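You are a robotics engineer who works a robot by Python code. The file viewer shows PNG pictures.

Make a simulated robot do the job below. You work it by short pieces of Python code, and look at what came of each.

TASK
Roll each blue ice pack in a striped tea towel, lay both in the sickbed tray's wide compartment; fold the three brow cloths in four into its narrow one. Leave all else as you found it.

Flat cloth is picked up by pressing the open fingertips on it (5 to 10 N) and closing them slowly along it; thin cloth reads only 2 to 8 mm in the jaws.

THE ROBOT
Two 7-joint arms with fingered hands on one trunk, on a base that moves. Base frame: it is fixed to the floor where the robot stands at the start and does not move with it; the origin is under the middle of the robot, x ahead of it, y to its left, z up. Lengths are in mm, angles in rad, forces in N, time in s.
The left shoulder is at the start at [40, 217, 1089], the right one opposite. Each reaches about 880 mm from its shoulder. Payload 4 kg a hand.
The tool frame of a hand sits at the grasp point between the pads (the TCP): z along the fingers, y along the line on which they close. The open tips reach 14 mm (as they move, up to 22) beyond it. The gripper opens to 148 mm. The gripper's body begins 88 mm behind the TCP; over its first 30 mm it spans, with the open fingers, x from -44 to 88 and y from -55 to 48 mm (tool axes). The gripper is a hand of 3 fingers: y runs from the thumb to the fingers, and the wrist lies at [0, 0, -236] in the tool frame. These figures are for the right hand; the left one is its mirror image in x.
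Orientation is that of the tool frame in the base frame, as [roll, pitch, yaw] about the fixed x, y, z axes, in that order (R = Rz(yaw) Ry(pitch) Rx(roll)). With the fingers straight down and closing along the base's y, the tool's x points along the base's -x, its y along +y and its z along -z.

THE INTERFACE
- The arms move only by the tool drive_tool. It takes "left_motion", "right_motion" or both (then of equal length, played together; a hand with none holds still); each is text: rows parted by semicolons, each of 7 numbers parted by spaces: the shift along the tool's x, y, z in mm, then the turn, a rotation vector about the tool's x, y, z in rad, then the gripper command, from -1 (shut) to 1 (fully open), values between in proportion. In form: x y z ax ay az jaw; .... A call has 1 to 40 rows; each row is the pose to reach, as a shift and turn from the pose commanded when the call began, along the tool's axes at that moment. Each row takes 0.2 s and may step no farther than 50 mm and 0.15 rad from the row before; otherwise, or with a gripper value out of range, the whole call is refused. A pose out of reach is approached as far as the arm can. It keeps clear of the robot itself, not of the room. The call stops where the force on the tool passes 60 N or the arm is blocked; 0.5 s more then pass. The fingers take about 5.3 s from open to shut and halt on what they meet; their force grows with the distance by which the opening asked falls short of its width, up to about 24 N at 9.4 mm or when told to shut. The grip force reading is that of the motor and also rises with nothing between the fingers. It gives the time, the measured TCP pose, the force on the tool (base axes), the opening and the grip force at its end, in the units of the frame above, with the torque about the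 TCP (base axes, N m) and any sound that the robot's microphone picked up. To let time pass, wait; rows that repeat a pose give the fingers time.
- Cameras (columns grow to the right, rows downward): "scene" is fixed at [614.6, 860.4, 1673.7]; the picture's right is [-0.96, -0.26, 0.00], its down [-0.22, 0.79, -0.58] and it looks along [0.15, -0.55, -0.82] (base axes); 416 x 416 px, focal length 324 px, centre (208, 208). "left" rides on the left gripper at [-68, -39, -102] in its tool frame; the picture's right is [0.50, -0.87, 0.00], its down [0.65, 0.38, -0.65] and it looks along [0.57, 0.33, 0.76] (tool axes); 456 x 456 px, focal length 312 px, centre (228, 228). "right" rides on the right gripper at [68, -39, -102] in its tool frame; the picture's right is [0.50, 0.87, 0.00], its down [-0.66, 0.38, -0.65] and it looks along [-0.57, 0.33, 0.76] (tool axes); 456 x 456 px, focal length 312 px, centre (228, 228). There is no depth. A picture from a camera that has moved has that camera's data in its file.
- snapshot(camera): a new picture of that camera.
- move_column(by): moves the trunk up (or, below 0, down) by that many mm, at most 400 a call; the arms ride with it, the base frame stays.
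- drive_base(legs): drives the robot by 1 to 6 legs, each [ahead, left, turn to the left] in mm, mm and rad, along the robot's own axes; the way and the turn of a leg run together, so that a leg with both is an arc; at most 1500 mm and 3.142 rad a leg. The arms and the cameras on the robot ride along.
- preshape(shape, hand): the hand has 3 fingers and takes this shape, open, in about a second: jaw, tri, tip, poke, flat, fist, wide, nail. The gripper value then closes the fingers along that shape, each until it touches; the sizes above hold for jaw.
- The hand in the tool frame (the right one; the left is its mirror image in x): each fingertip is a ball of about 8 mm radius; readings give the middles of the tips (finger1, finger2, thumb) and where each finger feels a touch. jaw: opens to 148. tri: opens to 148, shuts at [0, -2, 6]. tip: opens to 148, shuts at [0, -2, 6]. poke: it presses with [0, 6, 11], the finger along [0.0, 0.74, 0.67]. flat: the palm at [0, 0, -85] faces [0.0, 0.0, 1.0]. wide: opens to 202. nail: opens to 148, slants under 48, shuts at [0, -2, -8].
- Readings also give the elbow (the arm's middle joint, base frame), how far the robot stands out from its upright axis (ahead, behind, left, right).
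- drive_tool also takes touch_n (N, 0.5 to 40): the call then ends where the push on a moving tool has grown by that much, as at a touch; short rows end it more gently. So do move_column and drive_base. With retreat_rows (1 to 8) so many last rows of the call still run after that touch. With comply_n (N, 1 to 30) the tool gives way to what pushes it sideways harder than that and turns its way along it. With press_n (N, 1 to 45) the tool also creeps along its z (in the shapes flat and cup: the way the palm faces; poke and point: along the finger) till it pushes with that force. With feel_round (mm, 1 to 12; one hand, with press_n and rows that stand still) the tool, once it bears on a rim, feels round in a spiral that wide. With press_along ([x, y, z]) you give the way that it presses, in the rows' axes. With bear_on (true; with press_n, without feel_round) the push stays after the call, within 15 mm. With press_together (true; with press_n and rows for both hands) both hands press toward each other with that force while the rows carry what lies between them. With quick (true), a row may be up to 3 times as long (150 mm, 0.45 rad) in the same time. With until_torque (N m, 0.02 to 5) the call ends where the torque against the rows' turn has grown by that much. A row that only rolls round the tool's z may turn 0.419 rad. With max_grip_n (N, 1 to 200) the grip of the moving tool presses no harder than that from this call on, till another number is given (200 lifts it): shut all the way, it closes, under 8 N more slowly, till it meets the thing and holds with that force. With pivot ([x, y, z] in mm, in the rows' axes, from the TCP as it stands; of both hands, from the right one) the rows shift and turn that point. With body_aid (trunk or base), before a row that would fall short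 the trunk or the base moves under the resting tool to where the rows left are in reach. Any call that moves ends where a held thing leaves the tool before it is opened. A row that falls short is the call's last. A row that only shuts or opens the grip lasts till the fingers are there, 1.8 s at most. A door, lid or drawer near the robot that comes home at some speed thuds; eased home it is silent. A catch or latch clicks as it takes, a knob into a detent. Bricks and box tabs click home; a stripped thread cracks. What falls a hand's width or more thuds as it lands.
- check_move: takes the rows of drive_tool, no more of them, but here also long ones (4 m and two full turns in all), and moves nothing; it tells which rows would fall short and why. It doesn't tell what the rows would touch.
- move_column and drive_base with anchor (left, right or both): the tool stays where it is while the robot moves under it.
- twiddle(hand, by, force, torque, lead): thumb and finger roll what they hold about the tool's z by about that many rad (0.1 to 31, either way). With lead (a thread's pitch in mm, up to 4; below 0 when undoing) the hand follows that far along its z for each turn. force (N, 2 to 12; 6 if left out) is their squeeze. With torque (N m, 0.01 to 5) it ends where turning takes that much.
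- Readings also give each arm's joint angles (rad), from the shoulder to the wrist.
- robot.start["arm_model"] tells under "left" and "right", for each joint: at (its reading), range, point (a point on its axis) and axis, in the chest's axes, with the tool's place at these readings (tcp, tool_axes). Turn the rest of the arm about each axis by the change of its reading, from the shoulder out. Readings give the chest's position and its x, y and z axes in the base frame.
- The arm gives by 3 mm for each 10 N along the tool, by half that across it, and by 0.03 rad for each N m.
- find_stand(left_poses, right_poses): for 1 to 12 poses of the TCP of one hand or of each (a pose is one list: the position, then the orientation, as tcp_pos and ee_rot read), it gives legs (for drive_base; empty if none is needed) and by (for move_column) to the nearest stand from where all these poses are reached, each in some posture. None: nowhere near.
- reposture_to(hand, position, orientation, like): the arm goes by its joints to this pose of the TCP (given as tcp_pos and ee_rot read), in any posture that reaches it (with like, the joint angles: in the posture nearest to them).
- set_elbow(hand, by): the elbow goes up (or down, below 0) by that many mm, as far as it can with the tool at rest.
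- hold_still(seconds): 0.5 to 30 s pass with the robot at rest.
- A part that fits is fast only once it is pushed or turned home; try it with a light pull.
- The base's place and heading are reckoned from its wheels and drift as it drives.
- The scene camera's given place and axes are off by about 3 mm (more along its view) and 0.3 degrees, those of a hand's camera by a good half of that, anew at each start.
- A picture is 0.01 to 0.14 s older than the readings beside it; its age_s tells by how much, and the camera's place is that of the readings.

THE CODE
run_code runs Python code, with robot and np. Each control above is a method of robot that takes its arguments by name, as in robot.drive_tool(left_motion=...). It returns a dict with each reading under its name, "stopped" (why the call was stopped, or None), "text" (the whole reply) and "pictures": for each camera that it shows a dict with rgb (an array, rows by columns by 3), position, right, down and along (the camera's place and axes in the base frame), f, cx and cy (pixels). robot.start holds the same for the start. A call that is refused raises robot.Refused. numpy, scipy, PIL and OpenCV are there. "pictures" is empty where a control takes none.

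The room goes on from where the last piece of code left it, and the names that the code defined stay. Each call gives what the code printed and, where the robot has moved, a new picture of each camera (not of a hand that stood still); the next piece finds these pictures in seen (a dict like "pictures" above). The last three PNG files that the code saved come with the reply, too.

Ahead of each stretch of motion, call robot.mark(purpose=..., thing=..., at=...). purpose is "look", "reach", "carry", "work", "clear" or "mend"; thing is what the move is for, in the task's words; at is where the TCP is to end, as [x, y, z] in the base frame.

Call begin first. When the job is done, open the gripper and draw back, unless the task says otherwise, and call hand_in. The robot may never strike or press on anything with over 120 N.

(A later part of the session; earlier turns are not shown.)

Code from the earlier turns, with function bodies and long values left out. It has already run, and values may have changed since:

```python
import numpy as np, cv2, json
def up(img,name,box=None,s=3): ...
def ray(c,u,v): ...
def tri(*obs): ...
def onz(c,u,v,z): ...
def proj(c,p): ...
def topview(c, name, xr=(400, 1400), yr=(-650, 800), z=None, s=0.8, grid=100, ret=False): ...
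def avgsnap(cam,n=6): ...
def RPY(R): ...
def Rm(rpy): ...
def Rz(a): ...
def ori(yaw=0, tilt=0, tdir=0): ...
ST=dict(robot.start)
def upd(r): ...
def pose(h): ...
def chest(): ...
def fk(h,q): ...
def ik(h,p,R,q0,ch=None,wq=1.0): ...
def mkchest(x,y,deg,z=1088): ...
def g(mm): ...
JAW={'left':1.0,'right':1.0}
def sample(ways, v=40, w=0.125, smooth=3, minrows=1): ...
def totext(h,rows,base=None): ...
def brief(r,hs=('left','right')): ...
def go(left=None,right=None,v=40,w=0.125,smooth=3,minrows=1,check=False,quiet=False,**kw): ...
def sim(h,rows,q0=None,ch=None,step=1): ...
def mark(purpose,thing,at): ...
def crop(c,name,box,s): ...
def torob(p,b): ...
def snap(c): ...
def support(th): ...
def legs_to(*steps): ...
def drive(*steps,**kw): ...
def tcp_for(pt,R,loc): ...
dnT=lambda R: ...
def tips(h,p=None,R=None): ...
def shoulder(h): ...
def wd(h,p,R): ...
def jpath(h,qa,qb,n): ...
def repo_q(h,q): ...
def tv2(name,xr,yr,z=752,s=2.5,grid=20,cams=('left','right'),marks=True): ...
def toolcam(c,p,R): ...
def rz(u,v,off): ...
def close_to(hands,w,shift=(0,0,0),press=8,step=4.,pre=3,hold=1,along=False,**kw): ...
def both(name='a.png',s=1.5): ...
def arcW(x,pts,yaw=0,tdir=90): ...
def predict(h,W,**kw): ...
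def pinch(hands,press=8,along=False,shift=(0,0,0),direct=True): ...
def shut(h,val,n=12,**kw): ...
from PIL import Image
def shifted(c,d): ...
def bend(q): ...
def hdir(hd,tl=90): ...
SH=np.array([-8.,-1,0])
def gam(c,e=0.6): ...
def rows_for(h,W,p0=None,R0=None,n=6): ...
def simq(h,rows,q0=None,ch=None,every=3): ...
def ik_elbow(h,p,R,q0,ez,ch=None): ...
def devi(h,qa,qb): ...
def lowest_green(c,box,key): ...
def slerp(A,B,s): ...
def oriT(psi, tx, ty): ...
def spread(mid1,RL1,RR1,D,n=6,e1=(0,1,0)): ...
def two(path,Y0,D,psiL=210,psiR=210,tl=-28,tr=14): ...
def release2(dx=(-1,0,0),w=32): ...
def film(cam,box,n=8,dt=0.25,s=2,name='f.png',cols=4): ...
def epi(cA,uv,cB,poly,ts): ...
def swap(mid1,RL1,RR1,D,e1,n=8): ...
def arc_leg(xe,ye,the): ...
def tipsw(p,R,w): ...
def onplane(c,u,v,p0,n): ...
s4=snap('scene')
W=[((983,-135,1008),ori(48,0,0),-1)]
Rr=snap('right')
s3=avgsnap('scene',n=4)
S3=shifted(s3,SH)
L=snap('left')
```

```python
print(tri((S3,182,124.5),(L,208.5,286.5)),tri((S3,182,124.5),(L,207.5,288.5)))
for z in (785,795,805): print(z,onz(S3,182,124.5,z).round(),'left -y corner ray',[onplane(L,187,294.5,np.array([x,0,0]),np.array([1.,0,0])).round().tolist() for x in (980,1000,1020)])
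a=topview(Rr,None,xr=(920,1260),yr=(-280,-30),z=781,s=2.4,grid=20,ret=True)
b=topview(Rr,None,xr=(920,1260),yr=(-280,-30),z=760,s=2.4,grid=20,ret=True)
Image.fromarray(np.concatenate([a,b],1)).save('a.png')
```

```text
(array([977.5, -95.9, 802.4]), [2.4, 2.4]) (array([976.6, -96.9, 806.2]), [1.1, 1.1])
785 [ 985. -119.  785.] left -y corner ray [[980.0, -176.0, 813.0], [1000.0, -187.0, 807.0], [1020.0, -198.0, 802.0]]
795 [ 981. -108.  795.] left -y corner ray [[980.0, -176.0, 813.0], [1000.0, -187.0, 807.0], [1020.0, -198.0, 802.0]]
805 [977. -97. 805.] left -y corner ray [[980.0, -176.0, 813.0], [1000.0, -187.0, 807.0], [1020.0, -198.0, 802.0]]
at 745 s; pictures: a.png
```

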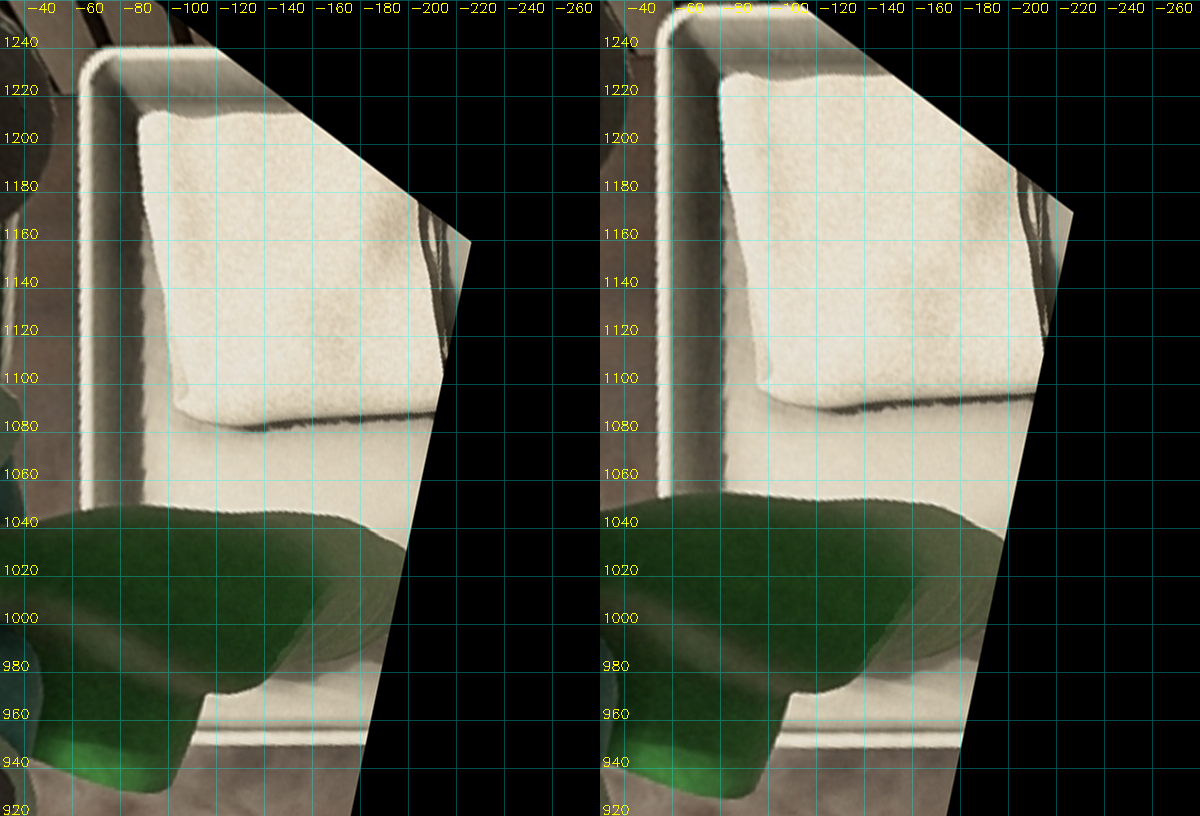

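```python
mark('work','green brow cloth',(968,-132,972))
W=[((975,-133,998),ori(32,0,0),-1),((968,-132,972),ori(26,0,0),-1)]
r=go(right=W,v=10,w=0.09,smooth=2);print(ST['right_joint angles'],ST['right_fingertips'])
Rr=snap('right');crop(Rr,'b.png',(0,0,456,456),2)
s3=avgsnap('scene',n=4);crop(s3,'c.png',(130,50,230,150),9);S3=shifted(s3,SH)
L=snap('left');print(proj(L,pose('right')[0]));crop(L,'a.png',(130,240,260,370),6.5)
```

```text
t 747.3 stopped: None
  right [968.1, -131.9, 972.3] [-3.14, 0.0, -2.693] F [0.4, -0.2, -0.1] w 17.6 gf 16.5 elb [767.9, -314.0, 1128.0]
   > right joints allow a turn about the tool's z of: [2.094, -4.189]
   > stops so far: 2
[2.203, 1.297, -1.929, 1.086, -2.442, 2.382, 1.075] [[17.5, -1.3, 4.2], [-2.4, 8.7, 2.9], [-0.4, -13.7, 3.8]]
(np.float64(199.98240675548658), np.float64(342.73330192045887))
at 748 s; pictures: scene, right, b.png, c.png, a.png
```

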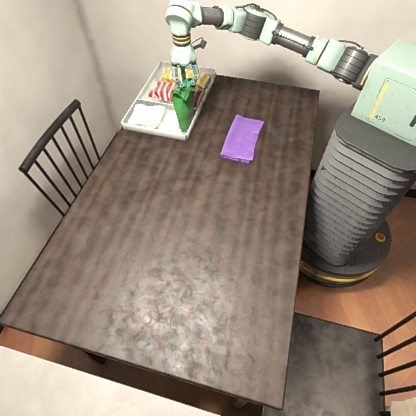

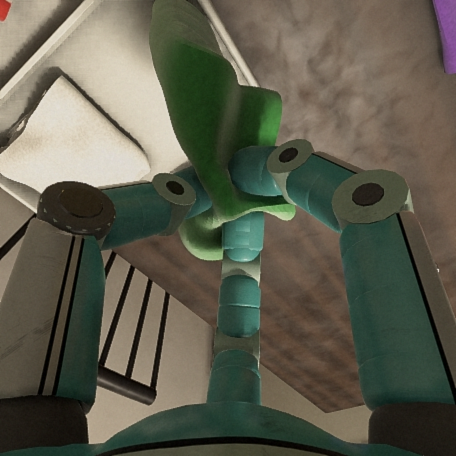

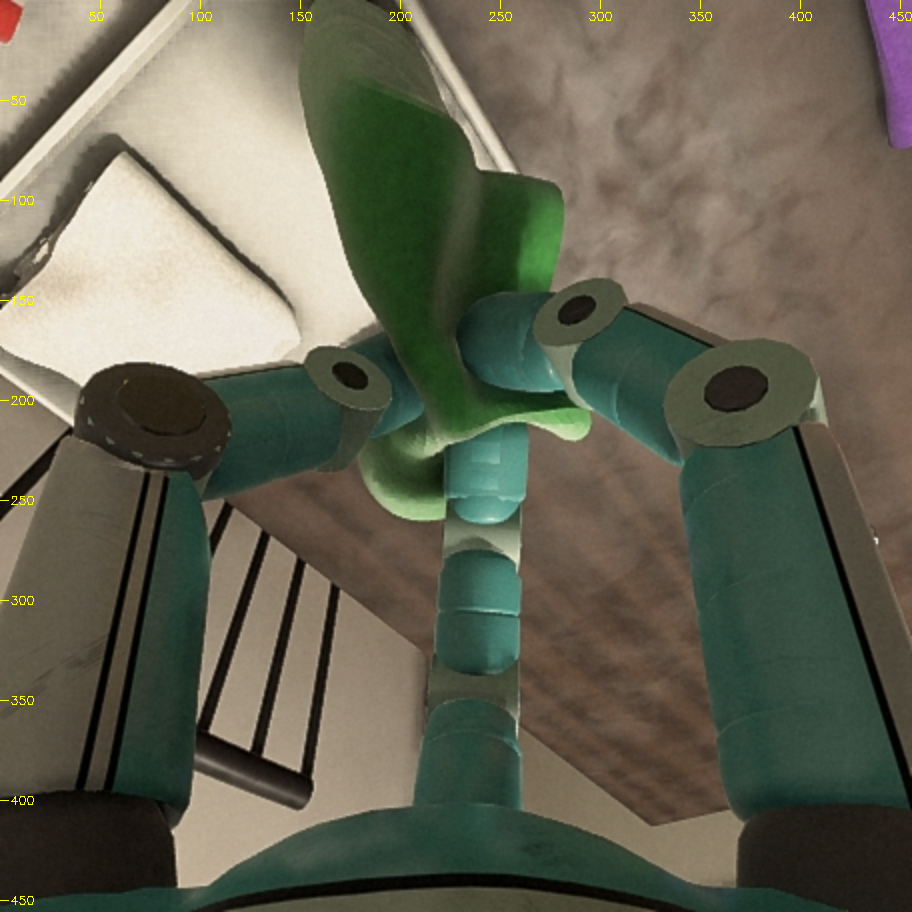

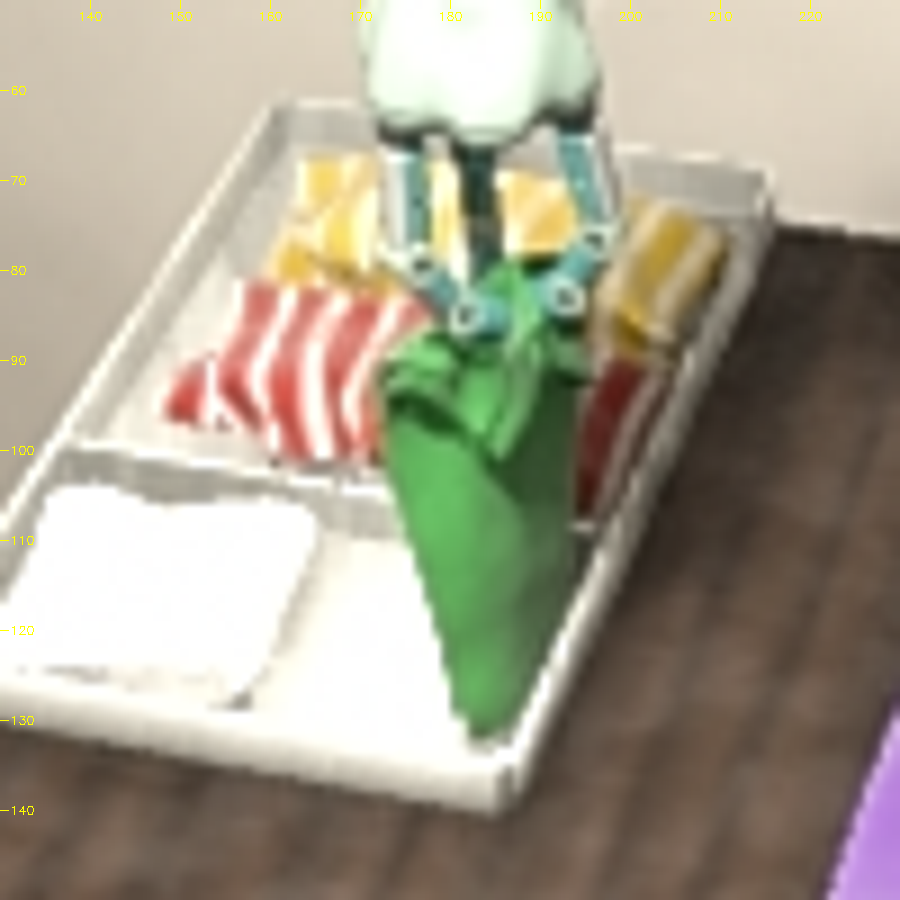

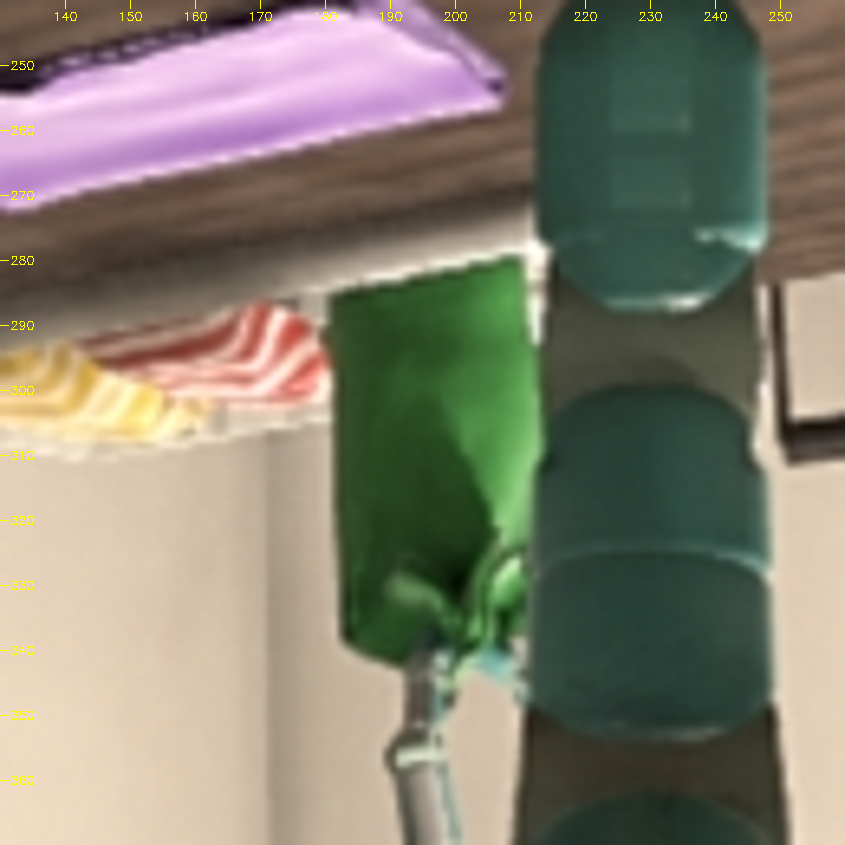

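```python
mark('work','green brow cloth',(1066,-148,880))
W=[((975,-133,961),ori(26,0,0),-1),((995,-137,946),ori(27,2,0),-1),((1030,-143,915),ori(30,6,0),-1),((1066,-148,880),ori(34,11,0),-1)]
q=simq('right',rows_for('right',W),every=3)
r=go(right=W,v=11,w=0.09,smooth=2);print(ST['right_joint angles'],ST['right_fingertips'])
Rr=snap('right');crop(Rr,'b.png',(0,0,456,456),2)
s3=avgsnap('scene',n=4);crop(s3,'c.png',(125,60,215,150),10);S3=shifted(s3,SH)
L=snap('left');crop(L,'a.png',(130,240,260,370),6.5)
```

```text
[972.0, -132.0, 967.0] err 0.0 [2.17, 1.29, -1.92, 1.07, -2.42, 2.35, 1.09] elbow [772.0, -311.0, 1125.0]
[995.0, -137.0, 946.0] err 0.0 [2.09, 1.28, -1.89, 1.0, -2.37, 2.22, 1.08] elbow [774.0, -306.0, 1117.0]
[1048.0, -146.0, 898.0] err 0.0 [1.9, 1.27, -1.82, 0.86, -2.25, 1.91, 1.06] elbow [778.0, -293.0, 1098.0]
[1066.0, -148.0, 880.0] err 0.0 [1.83, 1.26, -1.8, 0.8, -2.2, 1.79, 1.05] elbow [779.0, -287.0, 1090.0]
t 751.5 stopped: None
  right [1066.4, -147.3, 879.6] [-3.037, 0.162, -2.541] F [-0.2, -0.5, -0.6] w 15.6 gf 16.2 elb [776.0, -288.0, 1091.0]
   > right joints allow a turn about the tool's z of: [1.92, -4.014]
   > stops so far: 2
[1.827, 1.265, -1.777, 0.808, -2.211, 1.798, 1.042] [[16.0, -0.4, 3.2], [-3.2, 8.1, 1.6], [0.2, -13.7, 4.6]]
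at 752 s; pictures: scene, right, b.png, c.png, a.png
```

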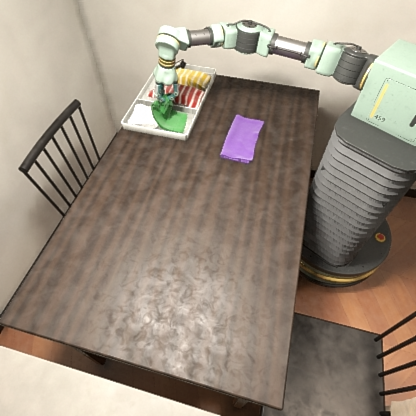

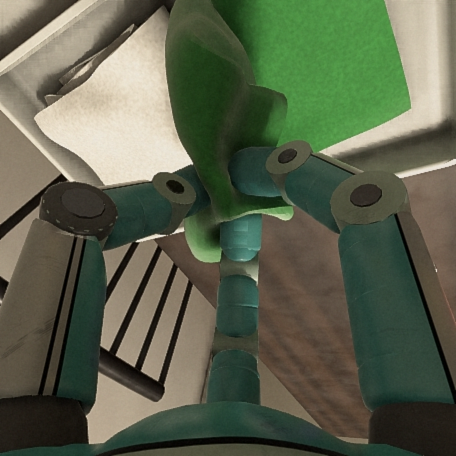

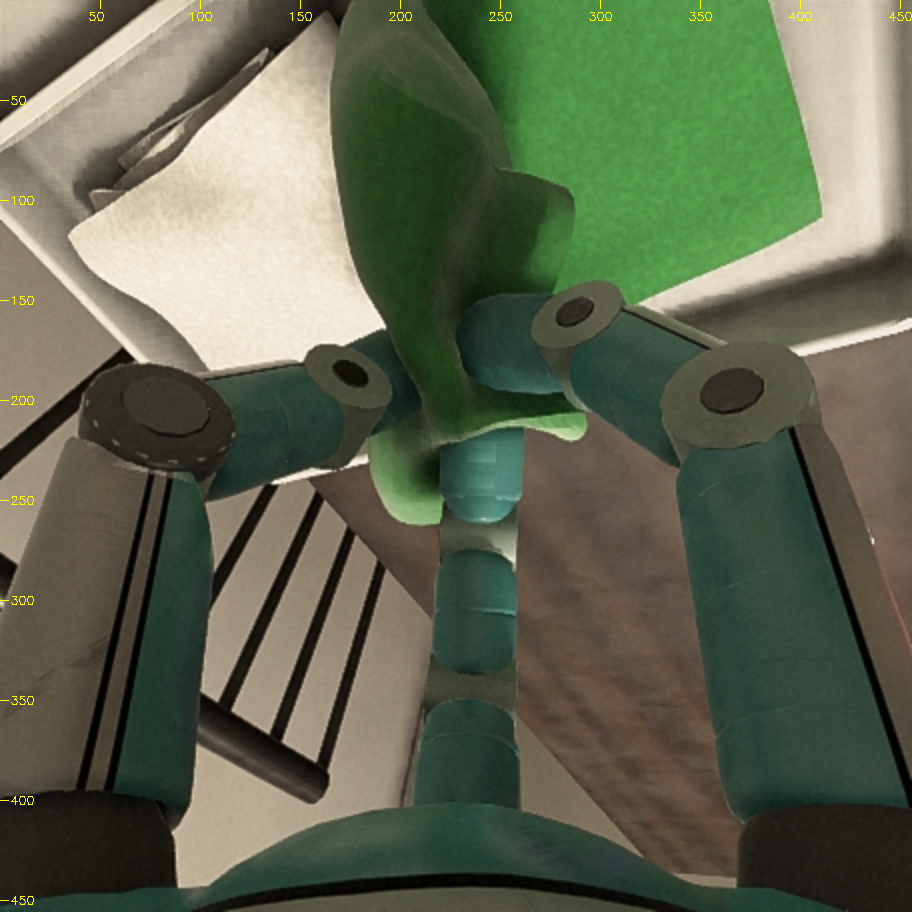

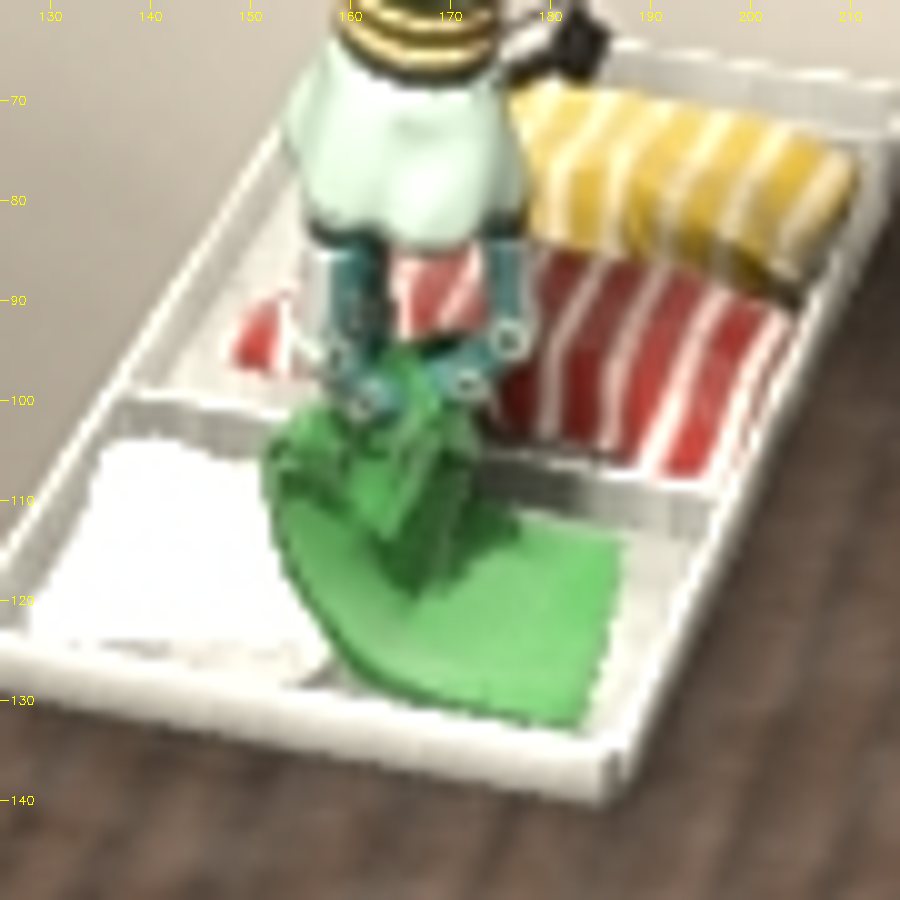

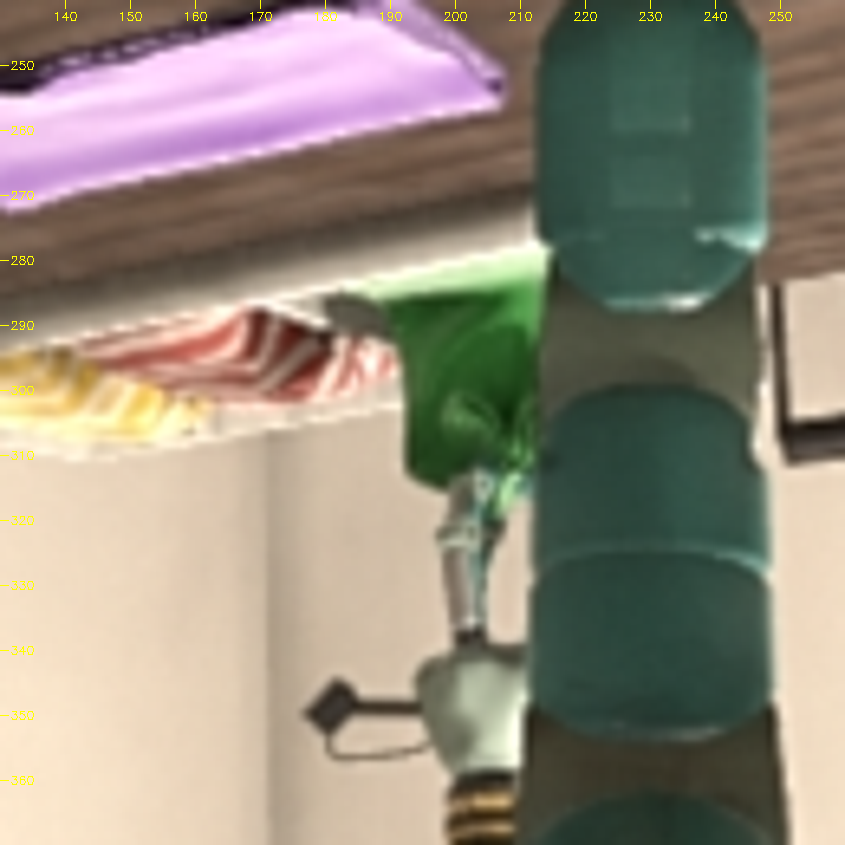

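```python
tv2('a.png',(920,1260),(-280,-30),z=763,s=2.6,grid=20,cams=(Rr,S3),marks=True)
print(onz(Rr,411,108,763),onz(S3,183,132.5,763),onz(S3,187,114,763))
```

```text
[ 979.21759747 -102.76505913  763.        ] [975.63952316 -97.16906855 763.        ] [ 994.90268699 -213.08525433  763.        ]
at 752 s; pictures: a.png
```

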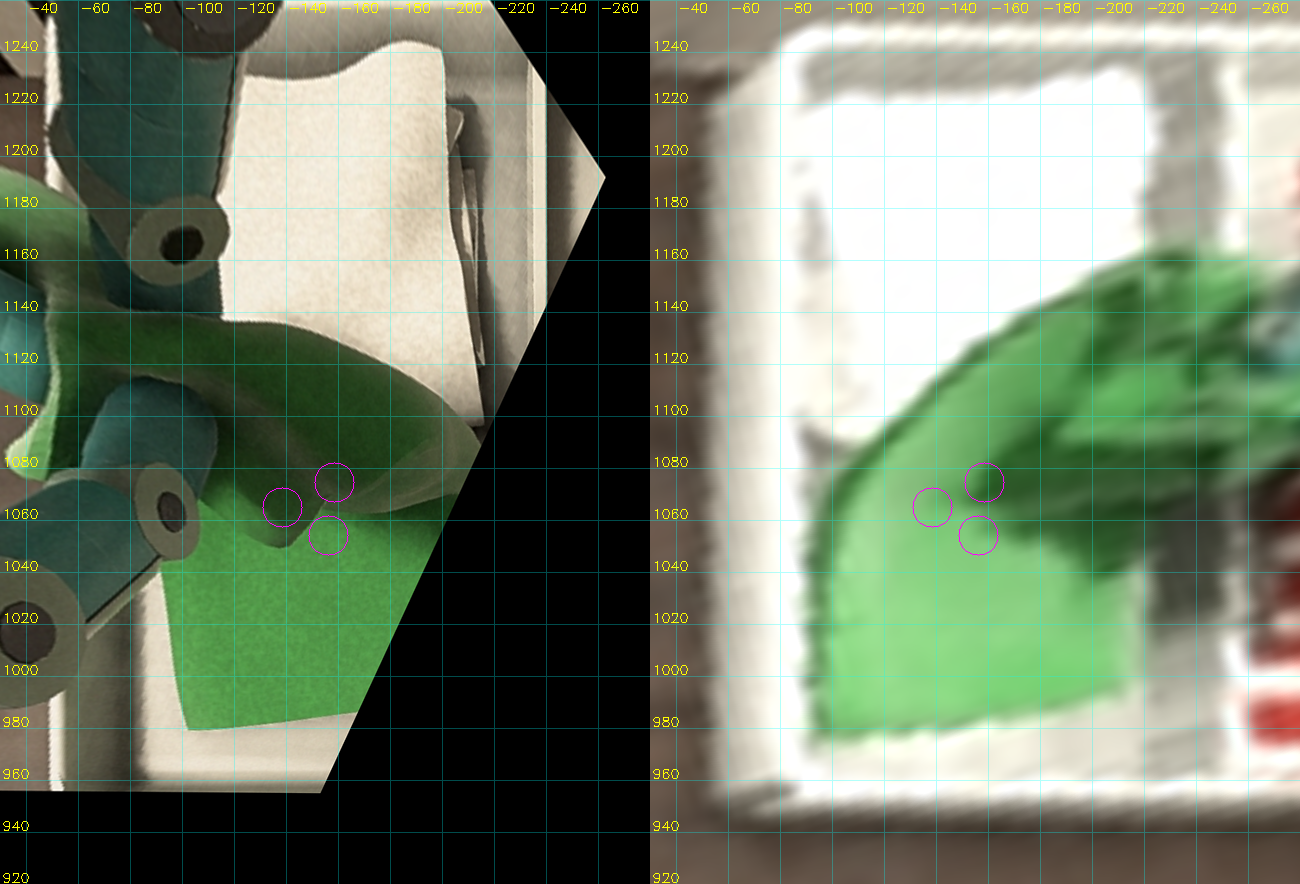

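```python
mark('work','green brow cloth',(1024,-153,806))
W=[((1060,-150,852),ori(48,9,0),-1),((1042,-152,826),ori(60,5,0),-1),((1024,-153,806),ori(68,2,0),-1)]
q=simq('right',rows_for('right',W),every=3)
r=go(right=W,v=10,w=0.08,smooth=2);print(ST['right_joint angles'],ST['right_fingertips'])
Rr=snap('right');crop(Rr,'b.png',(0,0,456,456),2)
s3=avgsnap('scene',n=4);crop(s3,'c.png',(125,60,215,150),10);S3=shifted(s3,SH)
tv2('a.png',(920,1180),(-280,-30),z=766,s=2.6,grid=20,cams=(Rr,S3),marks=True)
```

```text
[1063.0, -149.0, 866.0] err 0.0 [1.79, 1.26, -1.78, 0.81, -2.17, 1.77, 0.93] elbow [780.0, -288.0, 1084.0]
[1042.0, -152.0, 826.0] err 0.0 [1.71, 1.28, -1.8, 0.83, -2.07, 1.75, 0.62] elbow [780.0, -292.0, 1072.0]
[1024.0, -153.0, 806.0] err 0.0 [1.67, 1.3, -1.81, 0.88, -2.02, 1.74, 0.51] elbow [779.0, -300.0, 1065.0]
t 754.1 stopped: None
  right [1024.4, -153.9, 806.4] [-3.11, 0.014, -1.95] F [0.9, -0.2, 0.2] w 15.2 gf 16.0 elb [776.0, -301.0, 1066.0]
   > right joints allow a turn about the tool's z of: [2.443, -3.491]
   > stops so far: 2
[1.663, 1.309, -1.794, 0.883, -2.025, 1.745, 0.497] [[14.9, 1.7, 4.1], [-4.4, 8.1, 3.6], [0.6, -12.1, 4.6]]
at 754 s; pictures: scene, right, b.png, c.png, a.png
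```

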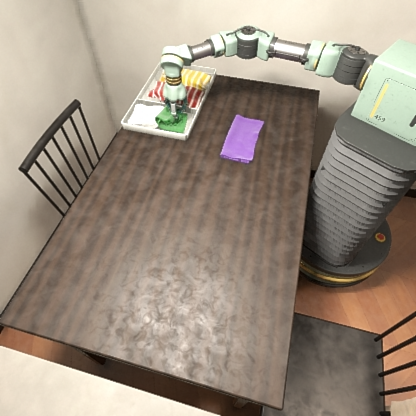

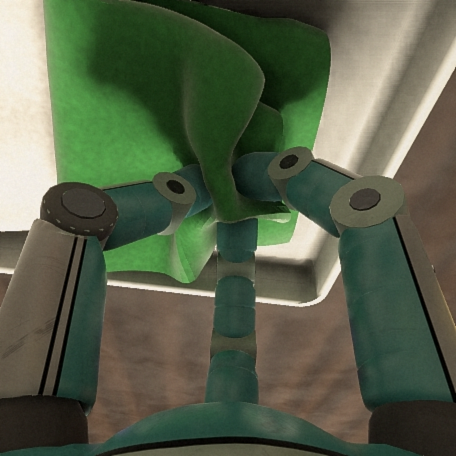

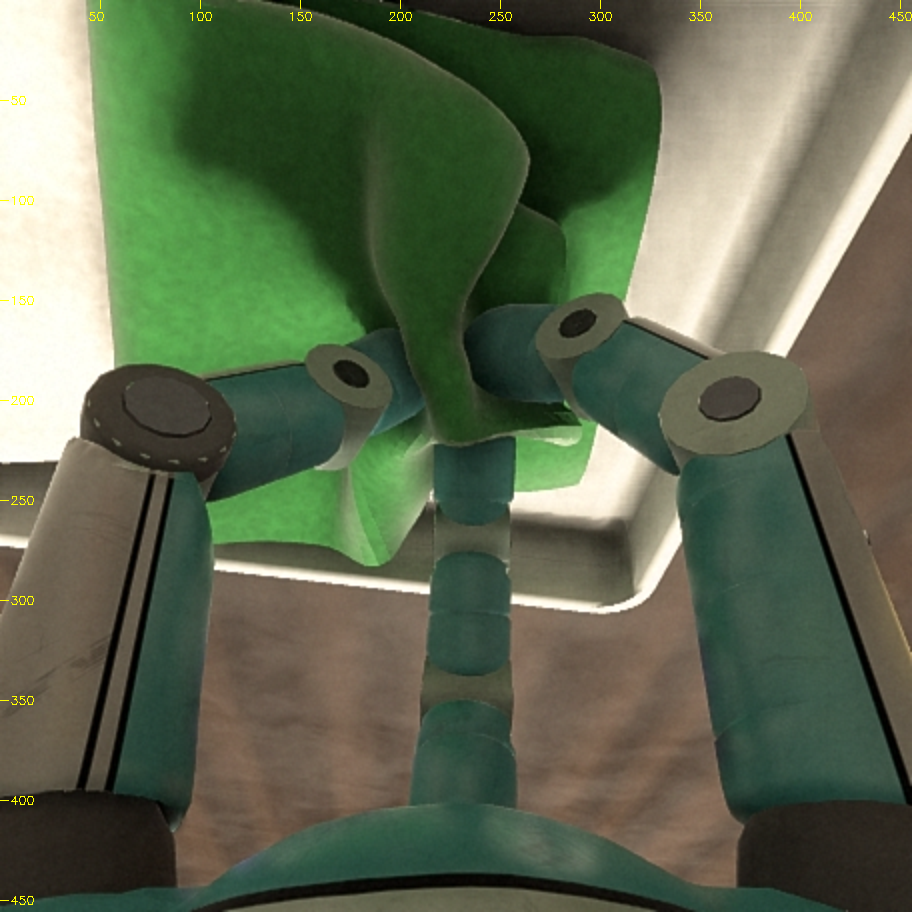

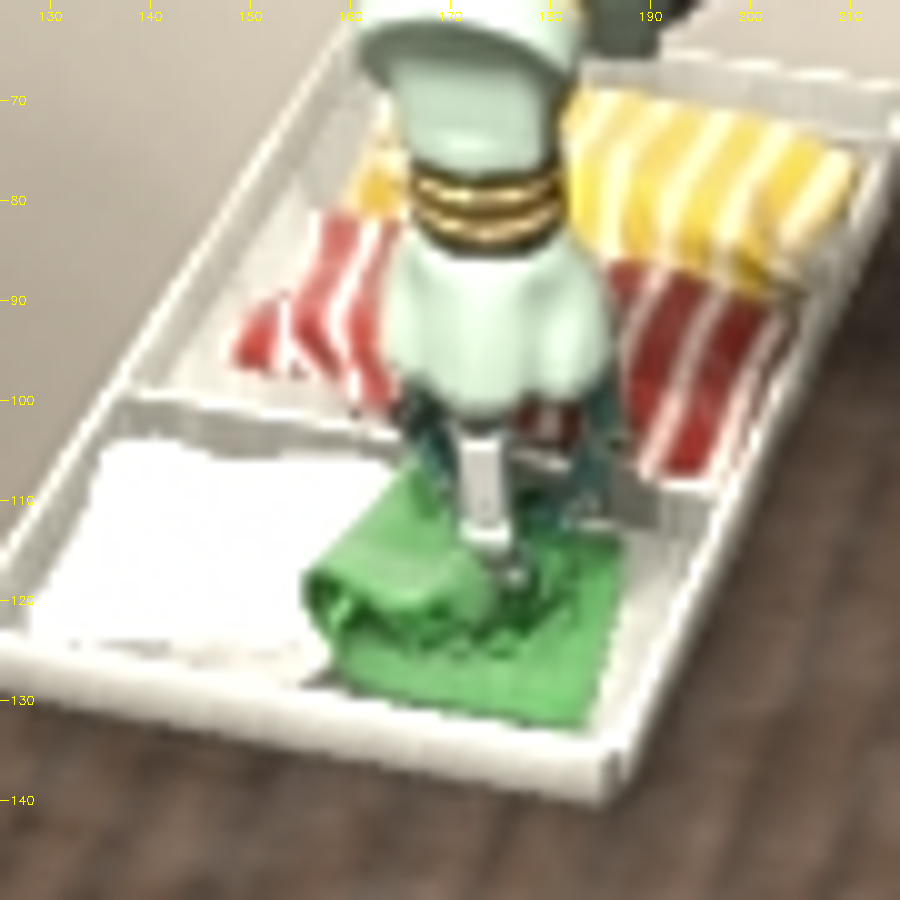

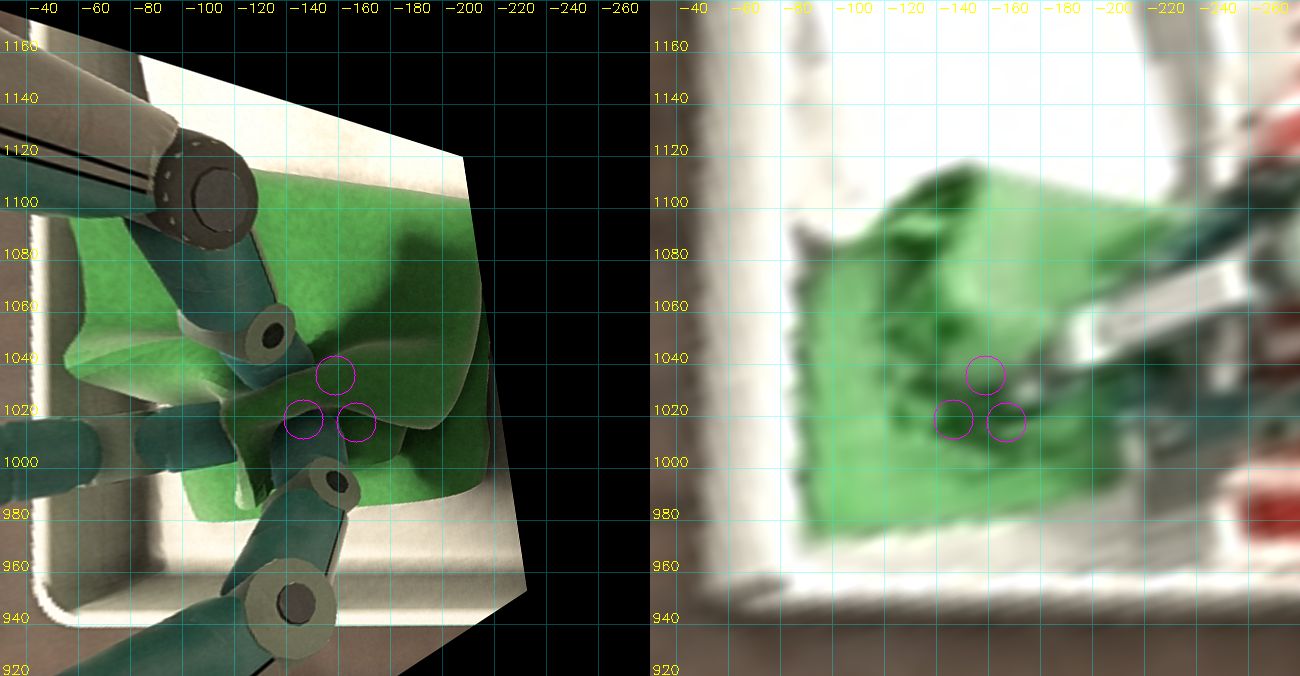

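```python
mark('work','green brow cloth',(1021,-154,785))
r=go(right=[((1021,-154,785),ori(82,0,0),-1)],v=6,w=0.07,smooth=1)
Rr=snap('right');crop(Rr,'c.png',(0,0,456,456),2)
p,R_=pose('right')
rows=[(p,Rz(np.radians(12*k/10))@R_,g(12+(62-12)*k/10)) for k in range(1,11)];rows+=[rows[-1]]
r=upd(robot.drive_tool(right_motion=totext('right',rows)));JAW['right']=g(62);brief(r,['right']);print(tips('right'))
Rr=snap('right');crop(Rr,'b.png',(0,0,456,456),2)
s3=avgsnap('scene',n=4);S3=shifted(s3,SH)
tv2('a.png',(920,1180),(-280,-30),z=771,s=2.6,grid=20,cams=(Rr,S3),marks=True)
```

```text
t 755.2 stopped: None
  right [1020.9, -153.6, 786.8] [-3.136, -0.004, -1.721] F [1.2, -0.2, 4.1] w 15.2 gf 15.9 elb [777.0, -293.0, 1059.0]
   > right joints allow a turn about the tool's z of: [2.793, -3.142]
   > stops so far: 2
t 758.7 stopped: None
  right [1021.1, -153.7, 785.3] [-3.135, -0.002, -1.51] F [0.6, 0.3, 2.2] w 62.5 gf 0.0 elb [777.0, -294.0, 1059.0]
   > right joints allow a turn about the tool's z of: [2.967, -2.967]
   > stops so far: 2
[[1004.5 -189.   778.8]
 [ 999.8 -122.1  779.4]
 [1062.6 -150.6  779.5]]
at 759 s; pictures: scene, right, c.png, b.png, a.png
```

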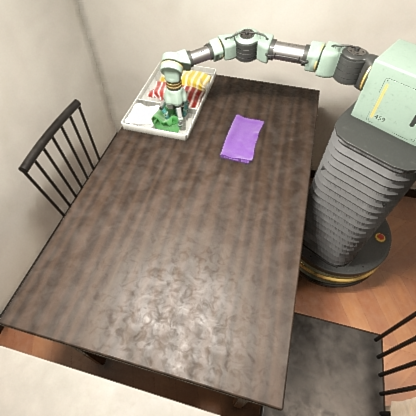

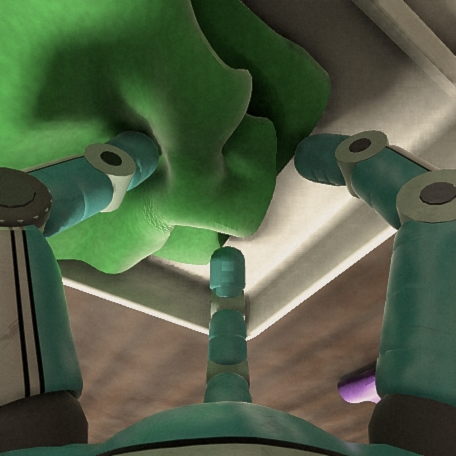

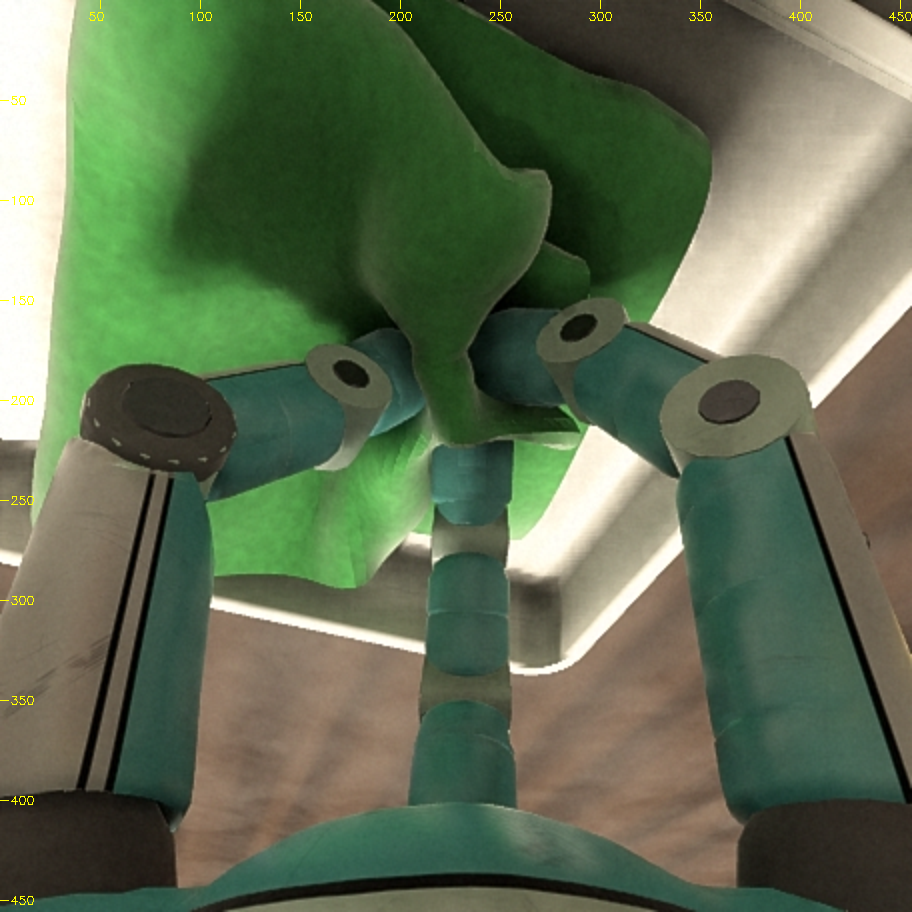

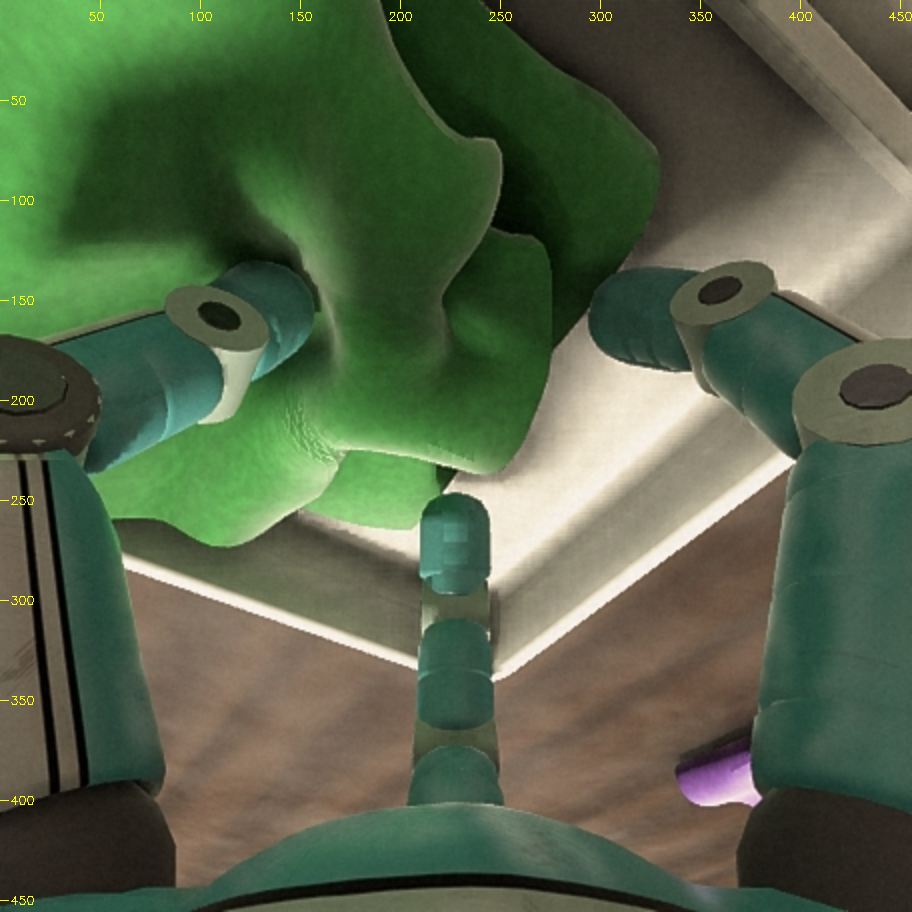

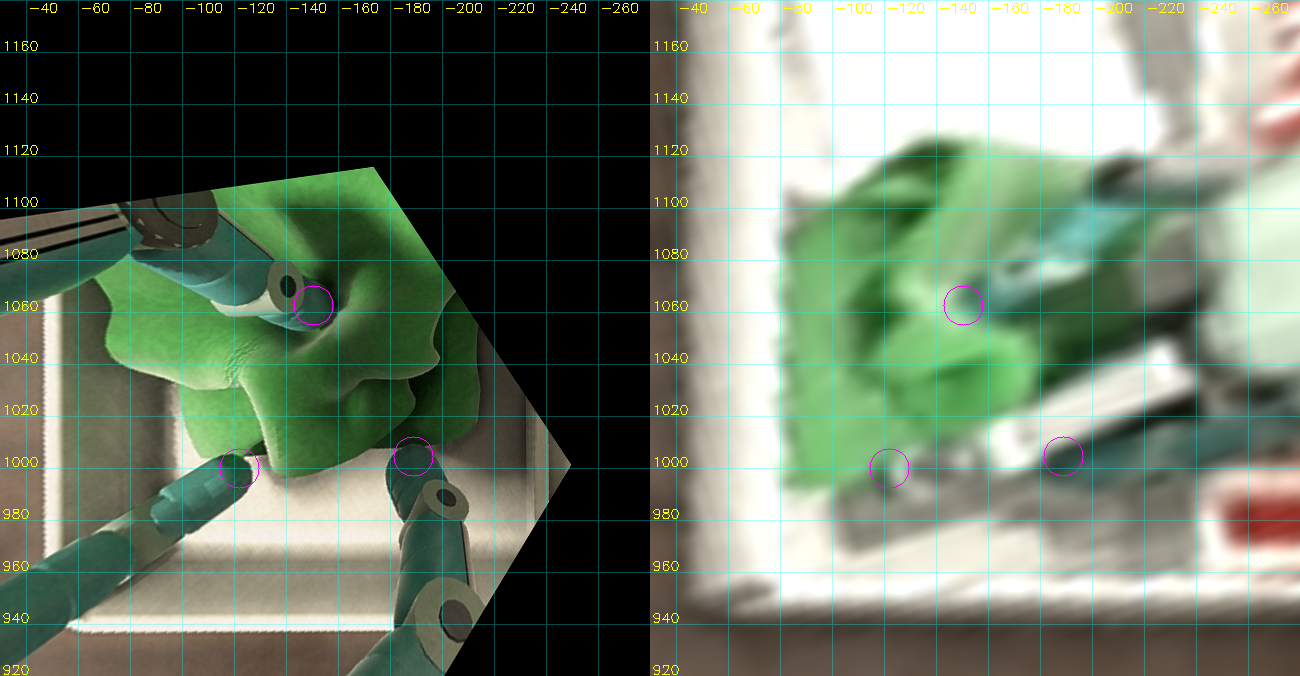

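```python
mark('clear','green brow cloth',(1040,-152,860))
r=go(right=[((1021,-154,812),ori(93,0,0),g(62)),((1035,-150,865),ori(93,3,0),g(62))],v=18,smooth=2)
Rr=snap('right');crop(gam(Rr,0.7),'b.png',(0,0,456,456),2)
s3=avgsnap('scene',n=6);S3=shifted(s3,SH);crop(s3,'c.png',(125,60,215,150),10)
tv2('a.png',(920,1180),(-280,-30),z=773,s=2.6,grid=20,cams=(gam(Rr,0.7),S3),marks=False)
```

```text
t 760.6 stopped: None
  right [1034.8, -149.7, 864.4] [-3.096, 0.002, -1.51] F [0.4, -0.8, -1.1] w 62.7 gf 0.1 elb [777.0, -287.0, 1089.0]
   > right joints allow a turn about the tool's z of: [3.142, -2.967]
   > stops so far: 2
at 761 s; pictures: scene, right, b.png, c.png, a.png
```

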